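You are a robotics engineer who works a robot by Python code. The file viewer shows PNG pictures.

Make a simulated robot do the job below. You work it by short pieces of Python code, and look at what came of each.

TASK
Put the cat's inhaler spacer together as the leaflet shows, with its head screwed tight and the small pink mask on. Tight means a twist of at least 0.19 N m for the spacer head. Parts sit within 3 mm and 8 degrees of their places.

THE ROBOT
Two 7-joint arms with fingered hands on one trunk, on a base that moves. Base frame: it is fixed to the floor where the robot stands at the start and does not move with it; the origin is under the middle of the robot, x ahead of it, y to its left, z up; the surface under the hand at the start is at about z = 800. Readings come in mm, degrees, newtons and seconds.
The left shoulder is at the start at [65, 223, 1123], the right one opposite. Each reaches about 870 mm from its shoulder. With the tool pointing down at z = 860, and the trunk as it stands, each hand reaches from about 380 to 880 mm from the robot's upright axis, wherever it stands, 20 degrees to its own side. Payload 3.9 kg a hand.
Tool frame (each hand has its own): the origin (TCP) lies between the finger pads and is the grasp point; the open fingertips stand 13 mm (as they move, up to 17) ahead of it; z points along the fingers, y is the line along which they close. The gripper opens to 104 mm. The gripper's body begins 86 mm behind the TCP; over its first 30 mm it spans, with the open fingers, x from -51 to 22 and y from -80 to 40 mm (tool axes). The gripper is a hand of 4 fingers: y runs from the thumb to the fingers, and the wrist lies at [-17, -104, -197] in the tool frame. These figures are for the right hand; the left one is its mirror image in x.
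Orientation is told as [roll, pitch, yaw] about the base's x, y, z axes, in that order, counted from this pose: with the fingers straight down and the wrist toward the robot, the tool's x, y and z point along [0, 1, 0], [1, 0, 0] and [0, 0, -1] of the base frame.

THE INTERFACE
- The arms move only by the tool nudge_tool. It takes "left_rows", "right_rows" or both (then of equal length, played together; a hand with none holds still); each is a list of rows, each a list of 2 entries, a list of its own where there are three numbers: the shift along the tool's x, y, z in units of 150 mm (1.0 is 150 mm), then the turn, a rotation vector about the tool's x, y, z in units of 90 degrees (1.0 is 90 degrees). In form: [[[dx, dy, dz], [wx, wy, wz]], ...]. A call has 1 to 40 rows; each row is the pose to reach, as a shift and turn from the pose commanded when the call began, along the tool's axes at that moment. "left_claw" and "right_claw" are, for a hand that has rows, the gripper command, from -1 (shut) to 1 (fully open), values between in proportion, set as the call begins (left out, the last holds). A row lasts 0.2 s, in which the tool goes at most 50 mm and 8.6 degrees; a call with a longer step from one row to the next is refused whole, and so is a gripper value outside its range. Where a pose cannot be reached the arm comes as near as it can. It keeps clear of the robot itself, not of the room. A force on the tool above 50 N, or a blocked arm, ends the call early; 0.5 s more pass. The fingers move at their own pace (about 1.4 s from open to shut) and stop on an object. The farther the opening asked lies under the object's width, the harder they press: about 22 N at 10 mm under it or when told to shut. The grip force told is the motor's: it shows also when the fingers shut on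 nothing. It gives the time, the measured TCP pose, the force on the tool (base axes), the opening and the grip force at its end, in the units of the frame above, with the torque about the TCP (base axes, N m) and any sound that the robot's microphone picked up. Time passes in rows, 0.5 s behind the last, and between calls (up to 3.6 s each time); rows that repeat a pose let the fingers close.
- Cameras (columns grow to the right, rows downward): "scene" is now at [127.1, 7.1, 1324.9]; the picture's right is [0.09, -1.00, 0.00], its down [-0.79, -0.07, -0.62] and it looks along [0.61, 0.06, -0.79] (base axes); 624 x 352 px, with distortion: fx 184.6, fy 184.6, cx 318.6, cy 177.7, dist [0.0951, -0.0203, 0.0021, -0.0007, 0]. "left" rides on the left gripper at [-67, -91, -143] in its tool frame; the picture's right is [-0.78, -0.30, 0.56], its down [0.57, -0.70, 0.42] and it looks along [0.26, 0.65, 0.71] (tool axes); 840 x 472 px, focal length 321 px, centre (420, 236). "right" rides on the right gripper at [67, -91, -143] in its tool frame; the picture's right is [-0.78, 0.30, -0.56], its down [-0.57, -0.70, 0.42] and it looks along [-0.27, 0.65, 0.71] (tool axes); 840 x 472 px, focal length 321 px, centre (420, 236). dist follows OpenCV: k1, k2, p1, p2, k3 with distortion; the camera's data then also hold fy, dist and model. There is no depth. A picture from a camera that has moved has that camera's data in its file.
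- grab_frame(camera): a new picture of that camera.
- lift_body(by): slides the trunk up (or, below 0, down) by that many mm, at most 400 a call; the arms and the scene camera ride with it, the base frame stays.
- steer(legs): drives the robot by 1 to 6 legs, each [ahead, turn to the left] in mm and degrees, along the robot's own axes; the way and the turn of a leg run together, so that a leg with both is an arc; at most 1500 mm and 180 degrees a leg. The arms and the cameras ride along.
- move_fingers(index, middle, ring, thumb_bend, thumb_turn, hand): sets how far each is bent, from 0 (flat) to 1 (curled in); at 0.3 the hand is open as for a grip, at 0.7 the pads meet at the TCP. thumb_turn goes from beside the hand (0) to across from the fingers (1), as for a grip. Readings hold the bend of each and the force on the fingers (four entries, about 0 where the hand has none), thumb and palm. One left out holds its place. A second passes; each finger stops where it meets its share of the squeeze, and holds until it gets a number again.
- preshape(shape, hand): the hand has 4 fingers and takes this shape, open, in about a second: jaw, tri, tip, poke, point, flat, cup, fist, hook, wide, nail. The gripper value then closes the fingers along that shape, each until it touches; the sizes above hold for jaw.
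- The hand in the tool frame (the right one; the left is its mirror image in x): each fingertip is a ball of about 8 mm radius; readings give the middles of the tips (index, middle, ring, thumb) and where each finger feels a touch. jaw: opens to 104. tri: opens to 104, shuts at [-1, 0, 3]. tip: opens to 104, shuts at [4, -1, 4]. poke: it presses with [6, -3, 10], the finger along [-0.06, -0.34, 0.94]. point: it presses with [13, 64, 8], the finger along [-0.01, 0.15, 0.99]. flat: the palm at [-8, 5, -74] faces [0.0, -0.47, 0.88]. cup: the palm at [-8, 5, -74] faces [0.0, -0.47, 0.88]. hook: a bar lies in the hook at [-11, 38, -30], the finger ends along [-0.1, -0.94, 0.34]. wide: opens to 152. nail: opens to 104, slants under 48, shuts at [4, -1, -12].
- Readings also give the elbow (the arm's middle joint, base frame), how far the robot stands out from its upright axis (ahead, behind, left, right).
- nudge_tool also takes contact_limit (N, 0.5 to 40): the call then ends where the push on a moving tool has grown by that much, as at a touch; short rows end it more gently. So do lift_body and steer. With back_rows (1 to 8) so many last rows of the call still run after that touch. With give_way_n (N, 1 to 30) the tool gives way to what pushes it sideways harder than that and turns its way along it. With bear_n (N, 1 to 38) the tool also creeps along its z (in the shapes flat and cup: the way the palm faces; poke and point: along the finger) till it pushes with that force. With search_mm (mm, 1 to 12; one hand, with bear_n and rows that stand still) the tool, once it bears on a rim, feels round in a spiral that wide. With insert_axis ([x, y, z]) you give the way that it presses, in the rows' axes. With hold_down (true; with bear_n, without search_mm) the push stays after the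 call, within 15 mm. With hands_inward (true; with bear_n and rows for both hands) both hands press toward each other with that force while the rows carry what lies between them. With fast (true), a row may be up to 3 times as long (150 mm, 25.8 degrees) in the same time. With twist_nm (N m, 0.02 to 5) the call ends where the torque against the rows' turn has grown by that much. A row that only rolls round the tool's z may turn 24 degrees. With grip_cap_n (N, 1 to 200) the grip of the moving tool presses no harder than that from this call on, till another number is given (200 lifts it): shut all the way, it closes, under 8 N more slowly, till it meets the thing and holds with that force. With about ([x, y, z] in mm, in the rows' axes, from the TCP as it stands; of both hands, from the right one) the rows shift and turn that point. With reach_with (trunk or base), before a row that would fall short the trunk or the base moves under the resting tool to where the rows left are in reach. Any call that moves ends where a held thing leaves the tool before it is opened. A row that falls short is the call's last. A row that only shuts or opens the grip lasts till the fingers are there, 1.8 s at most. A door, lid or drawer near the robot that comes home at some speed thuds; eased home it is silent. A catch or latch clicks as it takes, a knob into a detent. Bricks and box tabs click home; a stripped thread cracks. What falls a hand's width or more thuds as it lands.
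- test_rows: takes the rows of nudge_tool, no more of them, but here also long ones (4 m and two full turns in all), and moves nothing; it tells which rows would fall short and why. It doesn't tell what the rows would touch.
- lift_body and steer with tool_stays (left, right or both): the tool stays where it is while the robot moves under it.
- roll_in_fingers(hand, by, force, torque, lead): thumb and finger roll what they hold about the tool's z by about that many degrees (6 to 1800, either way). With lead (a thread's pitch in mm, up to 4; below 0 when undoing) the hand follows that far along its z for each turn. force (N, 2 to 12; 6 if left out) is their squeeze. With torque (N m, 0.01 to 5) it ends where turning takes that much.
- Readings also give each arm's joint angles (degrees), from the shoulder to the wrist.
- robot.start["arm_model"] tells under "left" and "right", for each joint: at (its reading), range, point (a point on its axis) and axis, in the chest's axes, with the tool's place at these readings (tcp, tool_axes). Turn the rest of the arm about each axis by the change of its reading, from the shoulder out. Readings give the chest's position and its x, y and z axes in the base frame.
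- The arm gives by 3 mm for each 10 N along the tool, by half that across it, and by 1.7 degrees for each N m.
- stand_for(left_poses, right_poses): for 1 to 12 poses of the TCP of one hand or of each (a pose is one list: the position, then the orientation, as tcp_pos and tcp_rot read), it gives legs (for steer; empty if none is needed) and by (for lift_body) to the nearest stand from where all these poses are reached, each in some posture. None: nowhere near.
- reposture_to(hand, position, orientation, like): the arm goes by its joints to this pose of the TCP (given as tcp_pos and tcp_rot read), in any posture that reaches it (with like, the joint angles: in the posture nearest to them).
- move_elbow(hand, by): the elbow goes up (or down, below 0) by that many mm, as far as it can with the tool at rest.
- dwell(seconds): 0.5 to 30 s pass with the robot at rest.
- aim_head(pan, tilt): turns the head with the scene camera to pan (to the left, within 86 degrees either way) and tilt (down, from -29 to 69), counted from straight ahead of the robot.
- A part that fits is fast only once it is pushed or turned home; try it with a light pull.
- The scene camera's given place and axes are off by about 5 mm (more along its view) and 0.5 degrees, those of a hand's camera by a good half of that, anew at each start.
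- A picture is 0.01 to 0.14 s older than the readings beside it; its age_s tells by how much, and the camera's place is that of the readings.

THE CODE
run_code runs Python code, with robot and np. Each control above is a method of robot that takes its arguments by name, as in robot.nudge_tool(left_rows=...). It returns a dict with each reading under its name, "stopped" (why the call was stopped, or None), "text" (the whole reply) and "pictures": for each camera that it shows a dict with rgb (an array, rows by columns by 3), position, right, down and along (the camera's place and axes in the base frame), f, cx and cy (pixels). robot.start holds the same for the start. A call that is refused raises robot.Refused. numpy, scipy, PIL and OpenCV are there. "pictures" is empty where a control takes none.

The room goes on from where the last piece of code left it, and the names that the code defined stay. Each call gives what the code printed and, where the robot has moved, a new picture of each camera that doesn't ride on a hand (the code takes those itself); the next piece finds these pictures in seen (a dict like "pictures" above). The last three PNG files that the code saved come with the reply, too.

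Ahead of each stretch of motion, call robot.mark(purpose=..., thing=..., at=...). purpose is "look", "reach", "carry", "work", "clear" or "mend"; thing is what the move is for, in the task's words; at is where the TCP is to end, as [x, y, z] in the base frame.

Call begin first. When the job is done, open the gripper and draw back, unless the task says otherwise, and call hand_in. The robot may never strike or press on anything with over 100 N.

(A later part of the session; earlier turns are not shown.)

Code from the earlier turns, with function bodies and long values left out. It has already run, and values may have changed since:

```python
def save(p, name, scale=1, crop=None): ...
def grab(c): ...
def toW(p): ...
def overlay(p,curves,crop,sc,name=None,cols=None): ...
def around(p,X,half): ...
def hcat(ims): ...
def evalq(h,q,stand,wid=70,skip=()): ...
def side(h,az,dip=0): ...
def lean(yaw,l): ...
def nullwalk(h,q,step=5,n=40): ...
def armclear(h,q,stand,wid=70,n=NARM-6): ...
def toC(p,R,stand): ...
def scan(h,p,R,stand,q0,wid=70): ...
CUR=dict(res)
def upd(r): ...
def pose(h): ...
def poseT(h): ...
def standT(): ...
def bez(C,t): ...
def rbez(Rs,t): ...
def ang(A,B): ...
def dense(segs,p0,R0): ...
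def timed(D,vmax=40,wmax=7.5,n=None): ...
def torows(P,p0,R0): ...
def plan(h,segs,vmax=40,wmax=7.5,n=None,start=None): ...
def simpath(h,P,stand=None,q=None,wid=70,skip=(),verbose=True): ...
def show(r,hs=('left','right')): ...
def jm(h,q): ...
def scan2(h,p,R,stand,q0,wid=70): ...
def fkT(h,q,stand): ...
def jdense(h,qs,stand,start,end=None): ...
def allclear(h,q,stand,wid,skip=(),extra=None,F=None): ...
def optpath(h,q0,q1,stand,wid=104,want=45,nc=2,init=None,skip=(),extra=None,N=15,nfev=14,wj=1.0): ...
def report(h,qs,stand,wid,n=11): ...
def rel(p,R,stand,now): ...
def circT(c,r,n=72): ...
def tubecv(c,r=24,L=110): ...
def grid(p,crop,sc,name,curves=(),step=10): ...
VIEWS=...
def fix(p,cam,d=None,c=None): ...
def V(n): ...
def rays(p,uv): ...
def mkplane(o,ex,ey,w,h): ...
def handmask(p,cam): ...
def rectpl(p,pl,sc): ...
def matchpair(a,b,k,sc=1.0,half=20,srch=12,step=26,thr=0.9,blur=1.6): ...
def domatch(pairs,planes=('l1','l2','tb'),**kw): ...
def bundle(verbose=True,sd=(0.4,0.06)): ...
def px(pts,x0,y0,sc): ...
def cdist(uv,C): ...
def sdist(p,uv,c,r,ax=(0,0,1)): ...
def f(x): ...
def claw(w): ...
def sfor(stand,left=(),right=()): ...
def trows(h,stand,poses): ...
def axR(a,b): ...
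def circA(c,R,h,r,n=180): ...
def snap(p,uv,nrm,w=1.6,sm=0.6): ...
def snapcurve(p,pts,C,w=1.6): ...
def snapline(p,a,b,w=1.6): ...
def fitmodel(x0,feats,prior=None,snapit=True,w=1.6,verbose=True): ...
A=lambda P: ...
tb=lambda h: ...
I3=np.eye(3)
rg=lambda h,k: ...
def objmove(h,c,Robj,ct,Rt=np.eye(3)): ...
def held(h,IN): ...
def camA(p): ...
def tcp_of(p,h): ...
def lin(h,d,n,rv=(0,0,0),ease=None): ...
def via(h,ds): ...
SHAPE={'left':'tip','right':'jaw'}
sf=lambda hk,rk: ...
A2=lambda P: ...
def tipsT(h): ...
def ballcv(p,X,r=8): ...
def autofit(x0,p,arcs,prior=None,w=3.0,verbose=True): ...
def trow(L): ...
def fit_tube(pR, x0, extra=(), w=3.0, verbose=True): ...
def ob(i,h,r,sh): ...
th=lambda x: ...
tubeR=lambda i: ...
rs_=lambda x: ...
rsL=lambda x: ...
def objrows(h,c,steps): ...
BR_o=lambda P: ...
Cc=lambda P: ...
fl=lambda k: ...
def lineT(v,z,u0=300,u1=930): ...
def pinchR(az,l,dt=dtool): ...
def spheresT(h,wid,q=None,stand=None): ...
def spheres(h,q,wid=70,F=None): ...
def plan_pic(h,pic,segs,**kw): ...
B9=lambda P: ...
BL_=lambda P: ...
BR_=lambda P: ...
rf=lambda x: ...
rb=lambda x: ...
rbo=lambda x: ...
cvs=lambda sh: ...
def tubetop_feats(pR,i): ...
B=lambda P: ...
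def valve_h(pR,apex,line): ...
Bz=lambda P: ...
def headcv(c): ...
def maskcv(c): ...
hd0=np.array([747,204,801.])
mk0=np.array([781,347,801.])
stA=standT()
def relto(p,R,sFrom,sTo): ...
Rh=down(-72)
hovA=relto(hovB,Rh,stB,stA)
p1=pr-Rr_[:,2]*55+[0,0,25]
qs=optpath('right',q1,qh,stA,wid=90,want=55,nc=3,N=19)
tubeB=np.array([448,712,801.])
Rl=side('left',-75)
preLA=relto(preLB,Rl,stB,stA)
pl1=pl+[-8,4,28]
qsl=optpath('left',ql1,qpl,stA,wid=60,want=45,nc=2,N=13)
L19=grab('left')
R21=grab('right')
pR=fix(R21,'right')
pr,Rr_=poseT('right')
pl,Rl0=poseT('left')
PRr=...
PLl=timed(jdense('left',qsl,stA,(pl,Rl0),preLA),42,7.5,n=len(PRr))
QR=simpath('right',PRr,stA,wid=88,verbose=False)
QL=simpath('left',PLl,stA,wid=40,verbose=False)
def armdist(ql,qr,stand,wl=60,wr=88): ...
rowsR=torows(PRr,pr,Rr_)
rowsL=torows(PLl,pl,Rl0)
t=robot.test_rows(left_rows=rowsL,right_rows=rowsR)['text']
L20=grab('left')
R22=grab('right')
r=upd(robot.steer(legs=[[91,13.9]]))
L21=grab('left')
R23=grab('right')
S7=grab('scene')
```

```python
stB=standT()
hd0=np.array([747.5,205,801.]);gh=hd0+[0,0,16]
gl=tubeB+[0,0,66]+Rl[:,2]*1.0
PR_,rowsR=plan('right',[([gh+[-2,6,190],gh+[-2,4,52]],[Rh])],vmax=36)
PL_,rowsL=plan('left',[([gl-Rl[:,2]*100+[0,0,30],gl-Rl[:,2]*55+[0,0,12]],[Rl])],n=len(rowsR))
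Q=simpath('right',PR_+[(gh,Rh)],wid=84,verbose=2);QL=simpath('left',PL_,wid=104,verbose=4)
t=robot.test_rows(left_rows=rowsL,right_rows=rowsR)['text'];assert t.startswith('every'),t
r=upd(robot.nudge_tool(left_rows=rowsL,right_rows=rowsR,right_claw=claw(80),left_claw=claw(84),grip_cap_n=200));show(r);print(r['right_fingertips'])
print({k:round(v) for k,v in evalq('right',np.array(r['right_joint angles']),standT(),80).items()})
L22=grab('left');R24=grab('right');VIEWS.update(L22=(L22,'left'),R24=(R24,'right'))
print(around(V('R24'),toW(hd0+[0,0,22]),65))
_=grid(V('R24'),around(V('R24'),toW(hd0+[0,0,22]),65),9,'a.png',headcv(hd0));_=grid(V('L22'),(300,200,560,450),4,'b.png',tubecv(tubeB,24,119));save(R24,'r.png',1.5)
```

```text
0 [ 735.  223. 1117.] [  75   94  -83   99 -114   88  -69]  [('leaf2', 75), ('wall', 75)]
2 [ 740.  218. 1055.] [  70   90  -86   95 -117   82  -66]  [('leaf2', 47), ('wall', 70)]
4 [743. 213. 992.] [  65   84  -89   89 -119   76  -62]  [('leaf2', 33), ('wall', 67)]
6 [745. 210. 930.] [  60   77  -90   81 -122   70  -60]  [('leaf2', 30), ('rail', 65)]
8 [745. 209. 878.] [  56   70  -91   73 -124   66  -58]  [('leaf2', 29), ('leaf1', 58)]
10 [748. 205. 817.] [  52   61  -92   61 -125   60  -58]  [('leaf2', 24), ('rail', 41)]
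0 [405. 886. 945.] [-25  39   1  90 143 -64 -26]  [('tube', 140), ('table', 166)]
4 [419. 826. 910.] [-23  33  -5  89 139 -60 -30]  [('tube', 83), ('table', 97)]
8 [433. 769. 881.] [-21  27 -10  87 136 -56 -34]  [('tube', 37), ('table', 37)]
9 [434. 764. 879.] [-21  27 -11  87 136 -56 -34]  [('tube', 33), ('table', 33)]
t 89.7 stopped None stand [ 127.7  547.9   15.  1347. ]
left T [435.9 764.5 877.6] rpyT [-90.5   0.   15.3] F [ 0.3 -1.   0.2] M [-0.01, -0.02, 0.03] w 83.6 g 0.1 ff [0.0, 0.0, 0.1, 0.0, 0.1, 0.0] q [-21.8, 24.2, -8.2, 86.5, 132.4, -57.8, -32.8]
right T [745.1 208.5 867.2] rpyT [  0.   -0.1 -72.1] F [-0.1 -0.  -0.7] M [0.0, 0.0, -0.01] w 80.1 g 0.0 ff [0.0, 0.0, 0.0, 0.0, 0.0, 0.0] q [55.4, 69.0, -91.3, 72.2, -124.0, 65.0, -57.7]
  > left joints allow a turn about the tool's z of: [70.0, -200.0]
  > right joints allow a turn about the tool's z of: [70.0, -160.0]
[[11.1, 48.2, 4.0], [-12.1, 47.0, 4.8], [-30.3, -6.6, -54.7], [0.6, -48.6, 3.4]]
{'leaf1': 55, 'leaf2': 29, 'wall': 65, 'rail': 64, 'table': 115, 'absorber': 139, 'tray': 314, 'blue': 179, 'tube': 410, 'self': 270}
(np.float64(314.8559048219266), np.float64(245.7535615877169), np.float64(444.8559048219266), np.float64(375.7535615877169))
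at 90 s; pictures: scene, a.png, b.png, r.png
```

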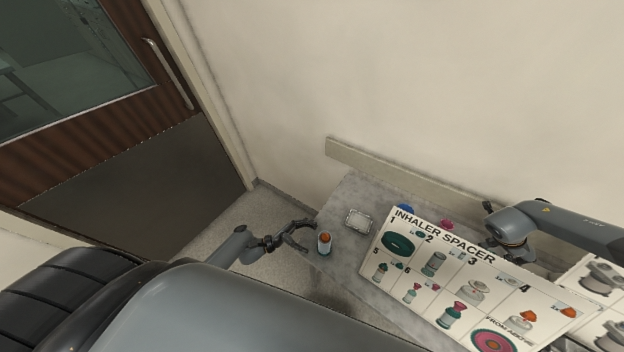

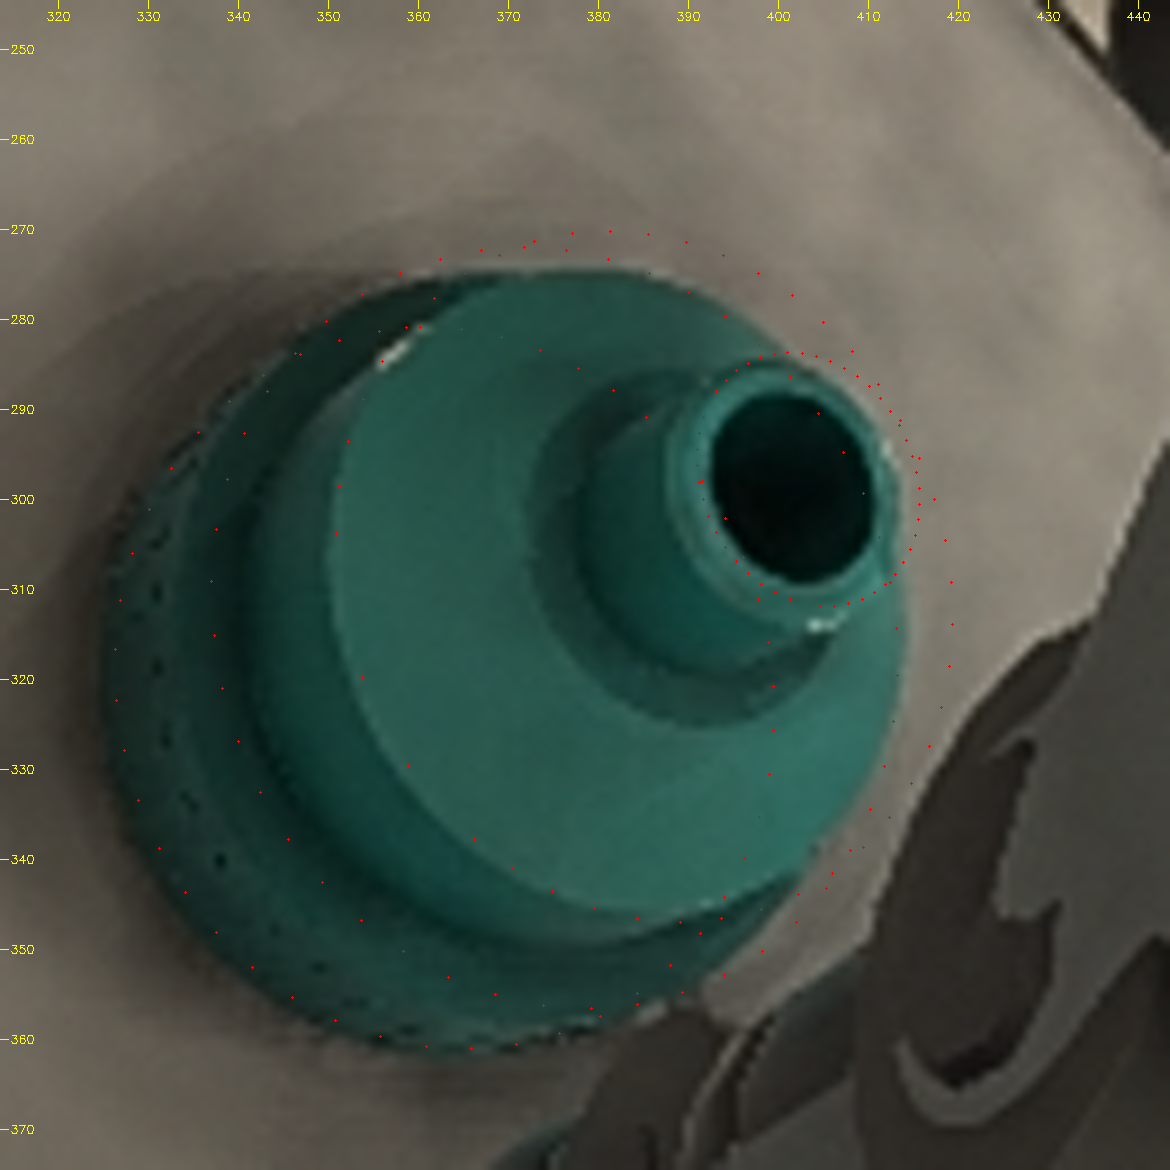

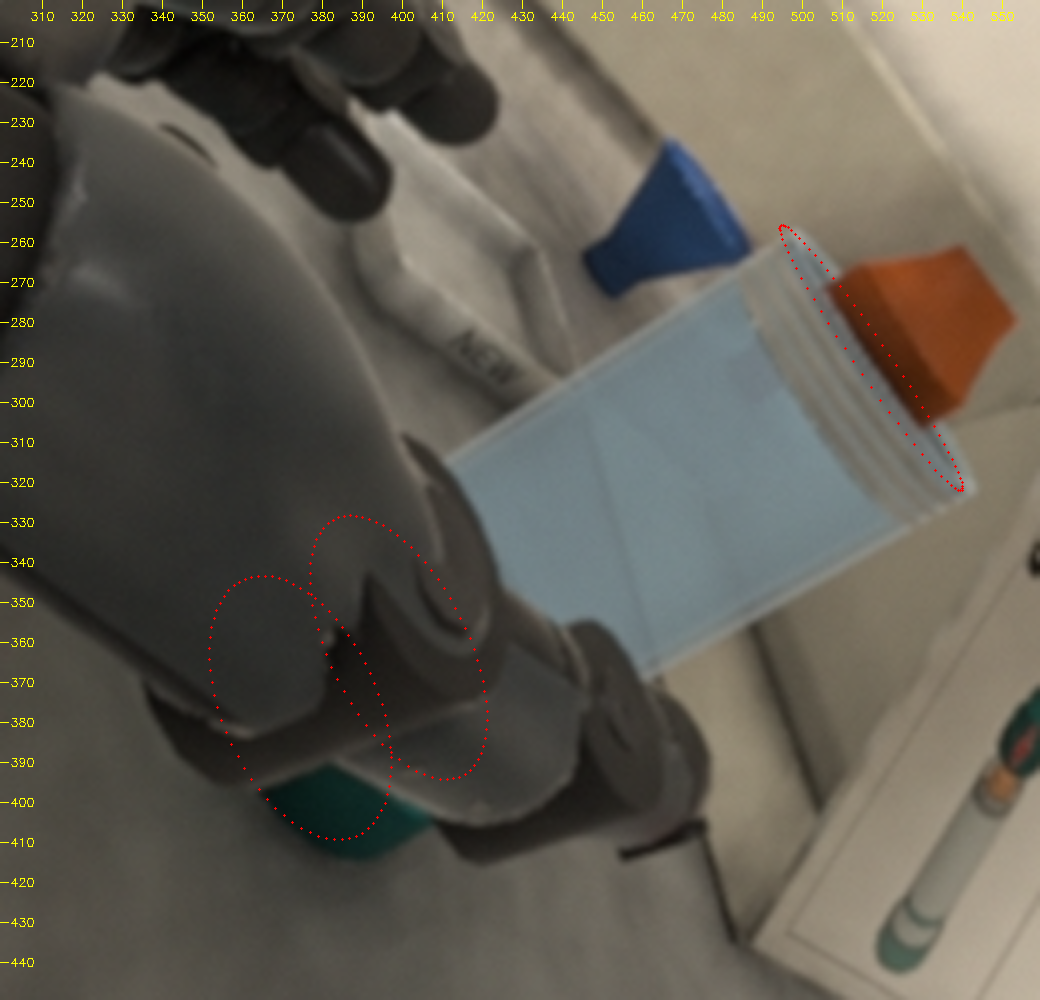

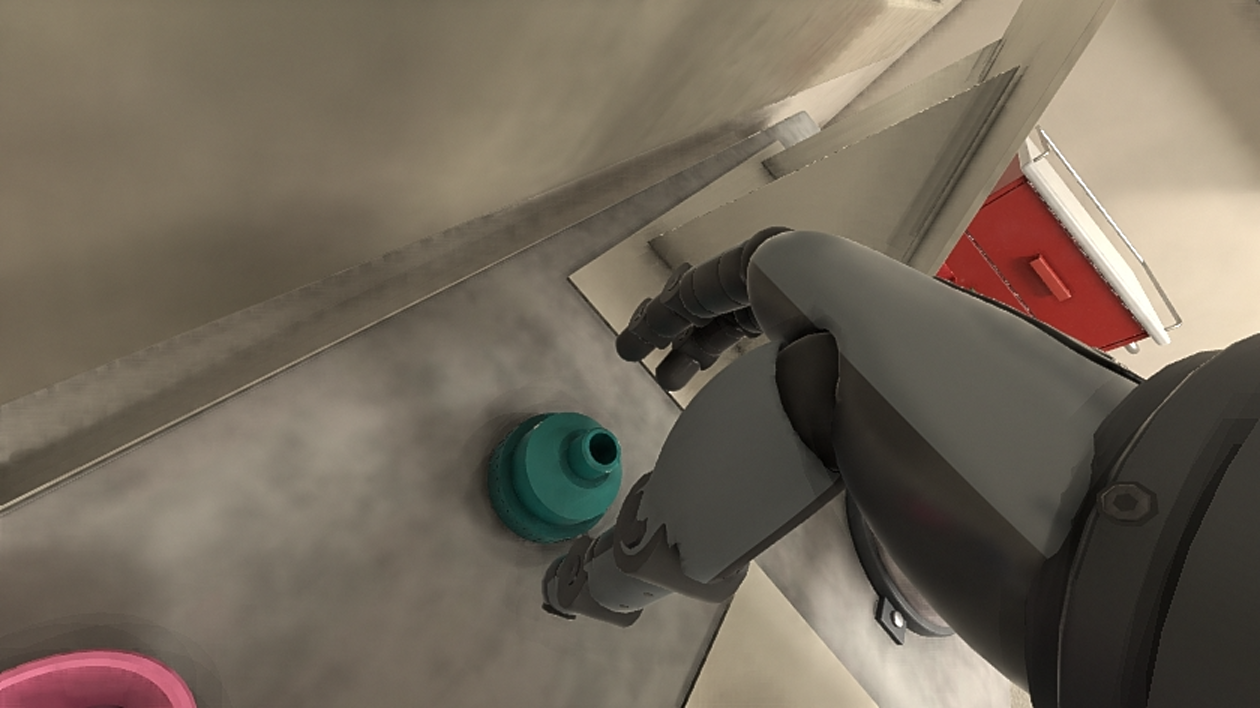

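```python
pR=V('R24');Bh=lambda P:px(P,314,245,9)
hf=lambda k:(lambda x:([x[0],x[1],800.9],I3,x[k] if k else 0,x[k+1] if k else x[2]))
feats=[(pR,'c',Bh([(190,440),(125,530),(100,660),(125,800),(210,935),(330,1020),(450,1053)]),hf(0),1),
(pR,'c',Bh([(400,290),(300,345),(215,450),(180,580),(195,720)]),hf(3),0.5),(pR,'c',Bh([(640,1020),(720,965),(790,885)]),hf(3),0.5),
(pR,'c',Bh([(770,345),(680,283),(580,268),(470,300),(385,375),(335,490),(335,630),(400,770),(520,880),(650,912),(770,885),(860,790),(905,650)]),hf(5),1),
(pR,'c',Bh([(650,370),(560,420),(525,520),(560,640),(650,715),(740,722),(810,670)]),hf(7),1),
(pR,'c',Bh([(712,470),(740,408),(795,392),(855,430),(878,500),(860,560),(810,585),(745,555)]),hf(9),1),
(pR,'c',Bh([(690,410),(668,470),(690,550),(760,615),(820,630)]),hf(11),0.5)]
xh=fitmodel([748,206,28.3,16,28.3,30,23.5,38,13,52,6,51,9],feats,prior=lambda x:np.array([(x[4]-x[2])/0.2,(x[9]-x[11]-0.8)/0.5]),w=1.8)
hcv=lambda c,R=I3:[circA(c,R,h,r_,60) for h,r_ in((0,xh[2]),(xh[3],xh[4]),(xh[5],xh[6]),(xh[7],xh[8]),(xh[9],xh[10]))]
hd0=np.array([xh[0],xh[1],800.9])
save(hcat([overlay(V(n),hcv(hd0),around(V(n),toW(hd0+[0,0,25]),w),int(300/w)) for n,w in(('R24',60),('R23',30),('R1',20))]),'a.png')
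pL=V('L22');Bl=lambda P:px(P,300,200,4)
tf=lambda h,r_:(lambda x:([x[0],x[1],800.9+x[2]],I3,h,r_))
feats=[(pL,'s',Bl([(460,450),(730,275)]),tf(80,23.9),1),(pL,'s',Bl([(665,672),(880,548)]),tf(80,23.9),1),
(pL,'c',Bl([(270,810),(310,845),(360,860),(400,850)]),tf(0,27.4),1),(pL,'c',Bl([(792,226),(820,245),(840,268)]),tf(118.9,23.9),1),(pL,'c',Bl([(945,420),(968,460),(976,490)]),tf(118.9,23.9),1)]
xb=fitmodel([448,712,0],feats,prior=lambda x:np.array([x[2]/0.7]),w=2)
tubeB=np.array([xb[0],xb[1],800.9])
save(hcat([grid(pL,(300,200,560,450),3,None,[circT(tubeB+[0,0,h+xb[2]],r_) for h,r_ in((0,27.4),(16.4,27.4),(118.9,23.9))]),overlay(V('S7'),[circT(tubeB+[0,0,h],r_) for h,r_ in((0,27.4),(118.9,23.9))],around(V('S7'),toW(tubeB+[0,0,70]),22),16)]),'b.png')
```

```text
x [748.03, 206.73, 27.68, 16.2, 27.65, 30.59, 22.89, 38.71, 12.36, 52.46, 6.29, 51.65, 9.05] +- [0.09, 0.29, 0.24, 0.69, 0.14, 0.5, 0.09, 0.5, 0.09, 0.44, 0.07, 0.61, 0.26]
  res [(27, 0.07, 0.41), (19, -0.04, 0.3), (8, 0.13, 0.59), (71, 0.05, 0.43), (55, -0.01, 0.19), (78, 0.0, 0.11), (33, -0.0, 0.16)]
x [447.77, 710.03, 1.75] +- [0.11, 0.16, 0.06]
  res [(31, 0.22, 0.56), (25, 0.52, 0.05), (18, -0.15, 0.17), (15, -0.01, 0.19), (10, -0.07, 0.17)]
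at 90 s; pictures: a.png, b.png
```

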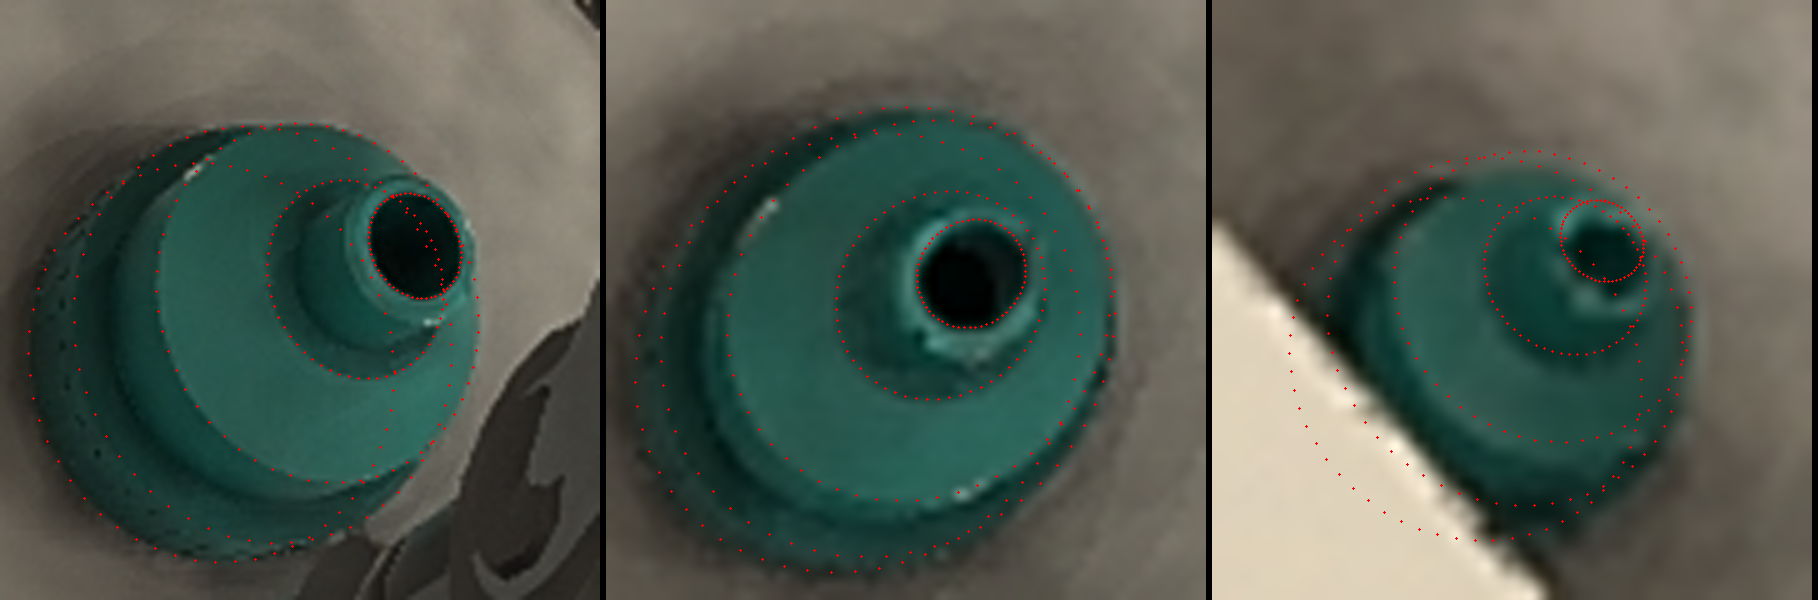

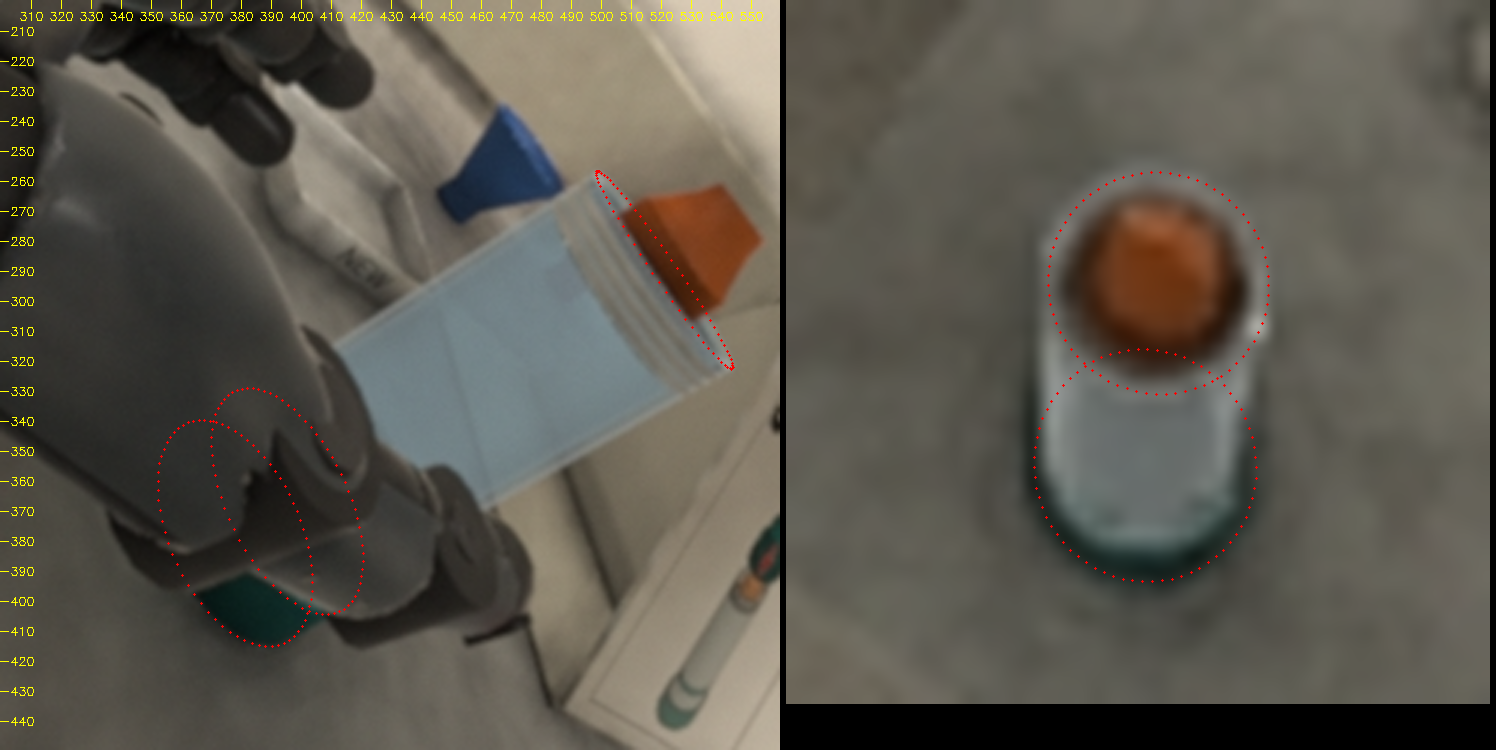

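```python
tubeB=np.array([447.6,710.8,800.9])
HIN=np.array([-0.5,-0.8,15.0]);gh=hd0-Rh@HIN
gl=tubeB+[0,0,66]-Rl@np.array([0,-2.5,-2.0])
PR_,rowsR=plan_pic('right',R24,[([gh+[0,0,25],gh],[Rh])],n=7)
PL_,rowsL=plan_pic('left',L22,[([gl-Rl[:,2]*28+[0,0,2],gl],[Rl])],n=7)
r=upd(robot.nudge_tool(left_rows=rowsL,right_rows=rowsR,right_claw=claw(70),left_claw=claw(72)));show(r);print(r['right_fingertips'],r['left_fingertips'])
L23=grab('left');R25=grab('right')
pi,Ri=tcp_of(R25,'right');print('head in tool',Ri.T@(hd0-pi));pi,Ri=tcp_of(L23,'left');print('tube in tool',Ri.T@(tubeB+[0,0,66]-pi))
save(hcat([grid(fix(R25,'right'),(340,200,490,380),5,None,hcv(hd0)),grid(fix(L23,'left'),(290,190,560,430),3.7,None,[circT(tubeB+[0,0,h],r_) for h,r_ in((0,27.4),(119.4,23.9))])]),'a.png')
```

```text
t 91.7 stopped None stand [ 127.5  547.9   15.  1347. ]
left T [449.2 711.2 865.6] rpyT [-89.8  -0.3  14.7] F [ 1.  -0.4 -0.2] M [-0.01, 0.02, -0.03] w 72.5 g 0.1 ff [0.0, 0.0, 0.1, 0.0, 0.1, 0.0] q [-20.8, 19.1, -12.3, 86.2, 128.3, -53.6, -35.0]
right T [749.7 206.5 818. ] rpyT [ -0.1   0.3 -71.8] F [ 0.2 -0.   0.8] M [-0.01, 0.0, 0.01] w 72.5 g 0.1 ff [0.0, 0.0, 0.0, 0.0, 0.0, 0.1] q [51.5, 61.1, -91.2, 61.0, -124.5, 60.0, -59.0]
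  > left joints allow a turn about the tool's z of: [70.0, -200.0]
  > right joints allow a turn about the tool's z of: [50.0, -140.0]
[[11.2, 43.3, 3.9], [-11.6, 42.7, 3.7], [-30.3, -6.6, -54.7], [0.5, -44.2, 3.1]] [[-11.0, 42.8, 4.8], [11.4, 43.7, 4.3], [32.7, 44.1, -0.2], [-0.2, -45.0, 3.5]]
head in tool [-0.3 -0.9 17.1]
tube in tool [-1.  -0.4 -1.8]
at 92 s; pictures: scene, a.png
```

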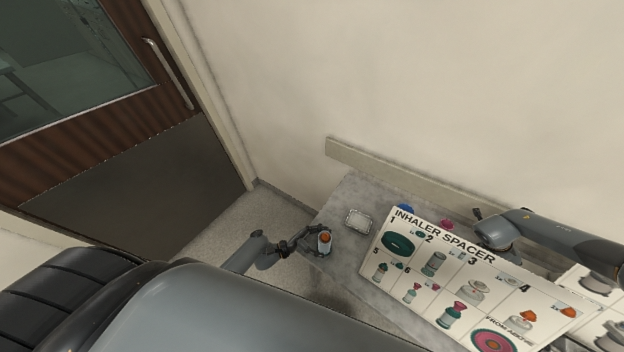

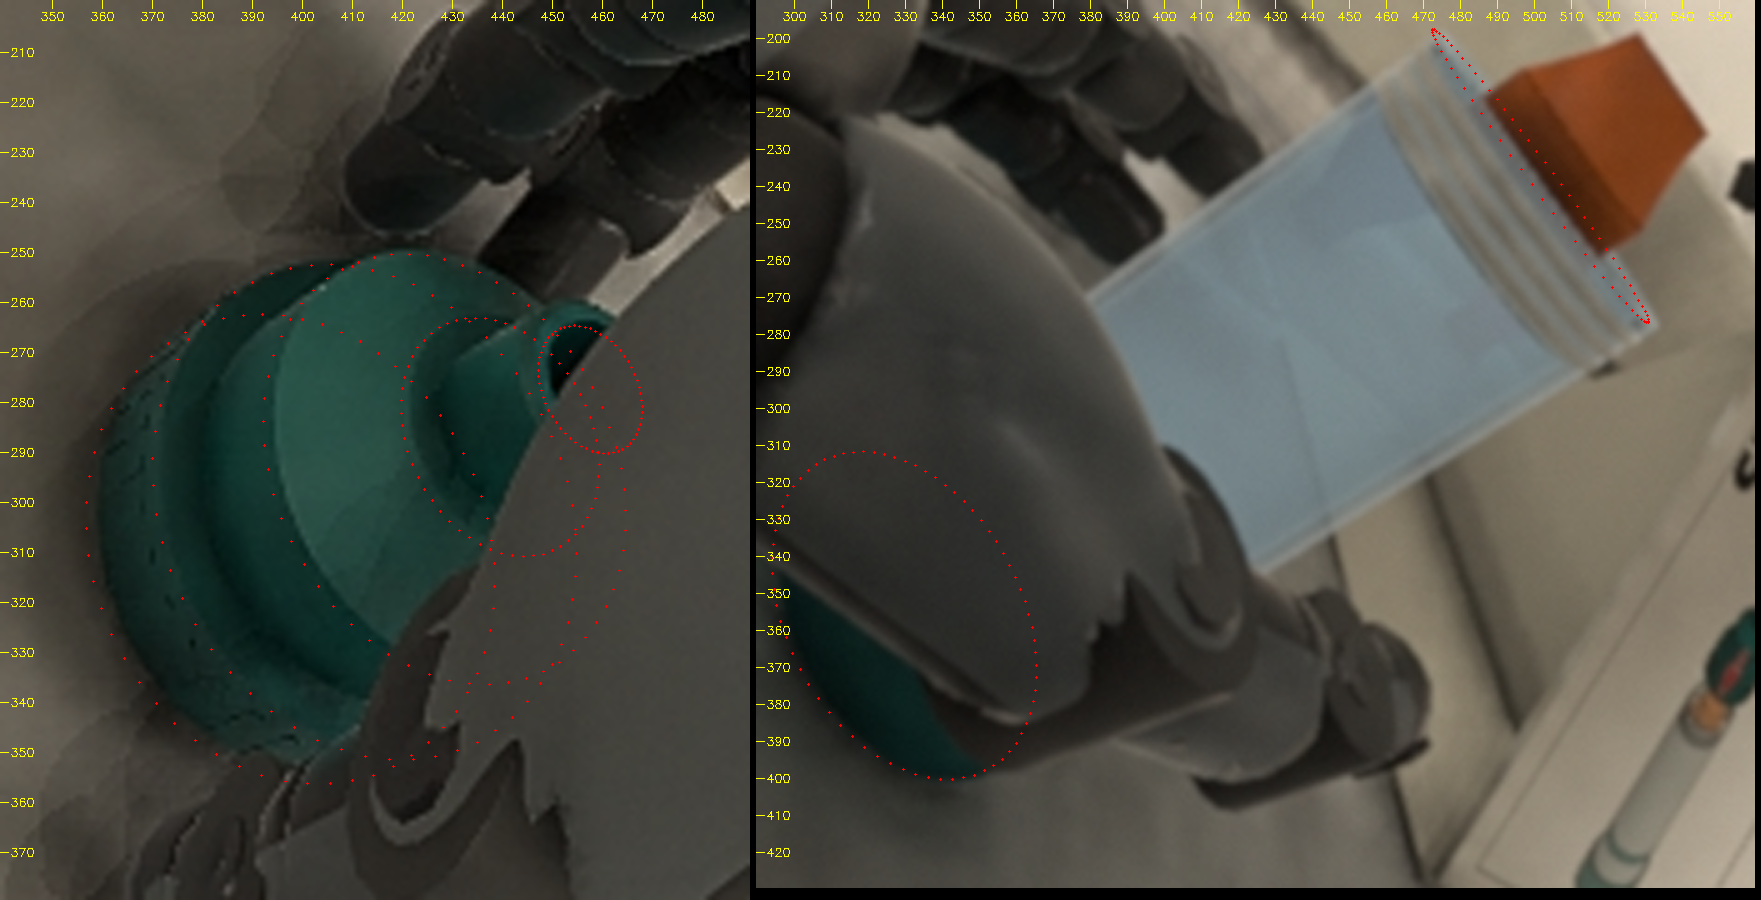

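```python
r=upd(robot.nudge_tool(left_rows=trow([[0,1.5,0]]*6),right_rows=trow([[0,0,1.6]]*6),right_claw=-1,left_claw=-1,grip_cap_n=7.5));show(r);print(r['right_fingertips'],r['left_fingertips'])
L24=grab('left');R26=grab('right')
save(hcat([grid(fix(R26,'right'),(340,200,490,380),5,None,hcv(hd0)),grid(fix(L24,'left'),(290,190,560,430),3.7,None,[circT(tubeB+[0,0,h],r_) for h,r_ in((0,27.4),(119.4,23.9))])]),'a.png')
```

```text
t 93.4 stopped None stand [ 127.5  547.9   15.  1347. ]
left T [450.2 710.3 866.5] rpyT [-89.8  -0.1  14.9] F [-0.1 -0.1  0. ] M [0.03, 0.01, -0.02] w 41.4 g 7.9 ff [2.7, 1.2, 0.9, 0.1, 5.1, 0.0] q [-20.9, 19.1, -12.3, 86.4, 128.3, -53.4, -34.8]
right T [749.  206.9 815.5] rpyT [ -0.1   0.3 -71.8] F [-0.7  0.2 -0.1] M [-0.02, -0.01, -0.02] w 49.0 g 7.8 ff [1.3, 0.5, 0.1, 0.0, 1.9, 0.0] q [51.4, 60.7, -91.2, 60.4, -124.5, 59.8, -59.1]
  > left_touch: [[-9.3, 21.5, 2.0], [11.4, 20.2, 1.8], [31.7, 21.0, -1.0], [0.2, -26.2, 1.2]]
  > right_touch: [[5.6, 22.1, 3.3], [-11.0, 21.7, 3.6], -, [-0.9, -32.2, 3.2]]
  > left joints allow a turn about the tool's z of: [70.0, -200.0]
  > right joints allow a turn about the tool's z of: [50.0, -140.0]
[[9.1, 27.4, 3.8], [-10.8, 29.8, 3.7], [-30.3, -6.6, -54.7], [0.3, -39.6, 2.7]] [[-9.4, 26.0, 3.4], [10.9, 27.4, 4.1], [31.9, 27.6, -0.3], [-0.5, -32.5, 2.9]]
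at 93 s; pictures: scene, a.png
```

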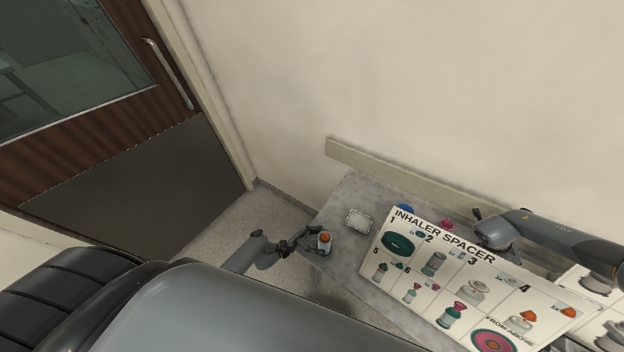

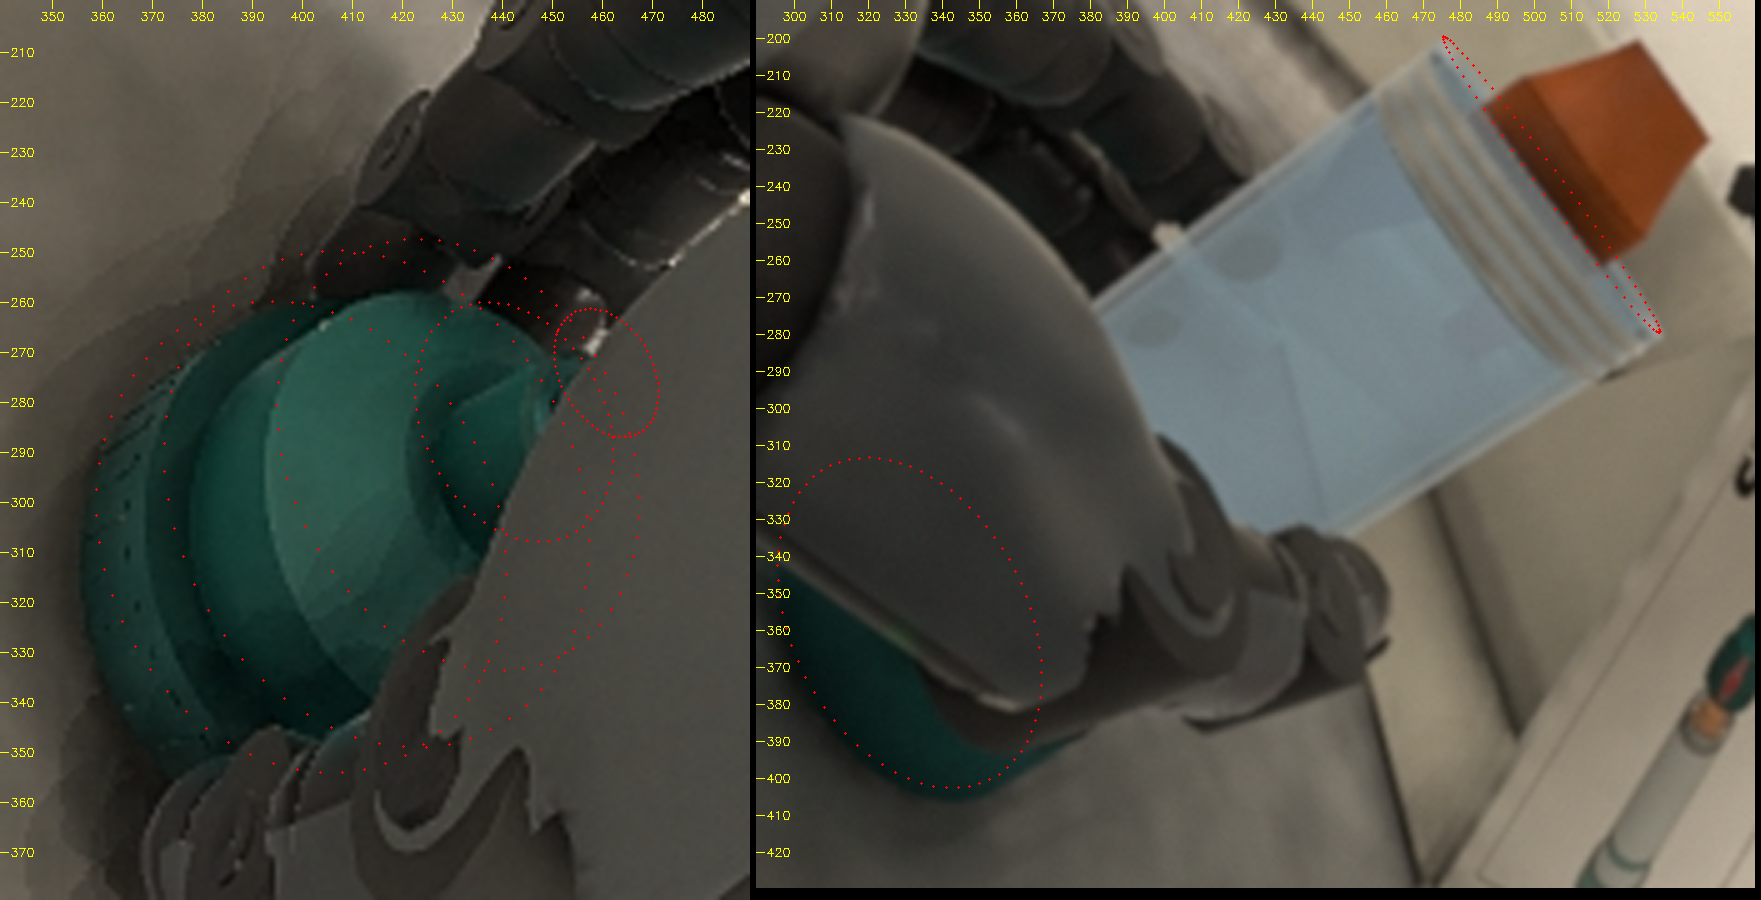

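```python
print(CUR['text'])
pl=grab('left'); pr=grab('right'); ps=grab('scene')
from PIL import Image
Image.fromarray(pl['rgb']).save('l.png'); Image.fromarray(pr['rgb']).save('r.png'); Image.fromarray(ps['rgb']).resize((1248,704),Image.LANCZOS).save('s.png')
print(pl.keys())
```

```text
t: 93.4
left_tcp_pos: [640.1, 545.4, 866.5]
left_tcp_rot: [-89.8, -0.1, -2.3]
left_wrist_force: [-0.1, -0.1, 0.0]
left_mean force: [0.13, -0.13, 0.02]
left_wrist_torque: [0.03, 0.01, -0.02]
left_gripper_width: 41.4
left_gripper_force: 7.9
left_shape: jaw
left_bend: [0.56, 0.56, 0.55, 0.54, 1.0]
left_finger forces: [2.7, 1.2, 0.9, 0.1, 5.1, 0.0]
left_fingertips: [[-9.4, 26.0, 3.4], [10.9, 27.4, 4.1], [31.9, 27.6, -0.3], [-0.5, -32.5, 2.9]]
left_touch: [[-9.3, 21.5, 2.0], [11.4, 20.2, 1.8], [31.7, 21.0, -1.0], [0.2, -26.2, 1.2]]
left_joint angles: [-20.9, 19.1, -12.3, 86.4, 128.3, -53.4, -34.8]
left_elbow: [285.5, 794.2, 1079.8]
right_tcp_pos: [776.7, -23.8, 815.5]
right_tcp_rot: [-0.1, 0.3, -89.0]
right_wrist_force: [-0.6, 0.4, -0.1]
right_mean force: [0.0, 0.06, -0.01]
right_wrist_torque: [-0.02, -0.01, -0.02]
right_gripper_width: 49.0
right_gripper_force: 7.8
right_shape: tri
right_bend: [0.55, 0.54, 0.95, 0.48, 1.0]
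right_finger forces: [1.3, 0.5, 0.1, 0.0, 1.9, 0.0]
right_fingertips: [[9.1, 27.4, 3.8], [-10.8, 29.8, 3.7], [-30.3, -6.6, -54.7], [0.3, -39.6, 2.7]]
right_touch: [[5.6, 22.1, 3.3], [-11.0, 21.7, 3.6], -, [-0.9, -32.2, 3.2]]
right_joint angles: [51.4, 60.7, -91.2, 60.4, -124.5, 59.8, -59.1]
right_elbow: [531.3, 42.0, 1267.6]
left joints allow a turn about the tool's z of: [70.0, -200.0]
right joints allow a turn about the tool's z of: [50.0, -140.0]
trunk travel left (down, up): [-800.0, 140.0]
robot x, y, heading: [284.6, 487.7, -2.3]
stands out: [590.0, 235.0, 370.0, 557.0]
chest position: [283.8, 485.7, 1347.0]
chest axes: [[0.9992, -0.0389, 0.0], [0.0389, 0.9992, 0.0001], [0.0, -0.0001, 1.0]]
head pan, tilt: [18.1, 52.1]
dict_keys(['position', 'right', 'down', 'along', 'f', 'cx', 'cy', 'age_s', 'rgb'])
at 93 s; pictures: l.png, r.png, s.png
```

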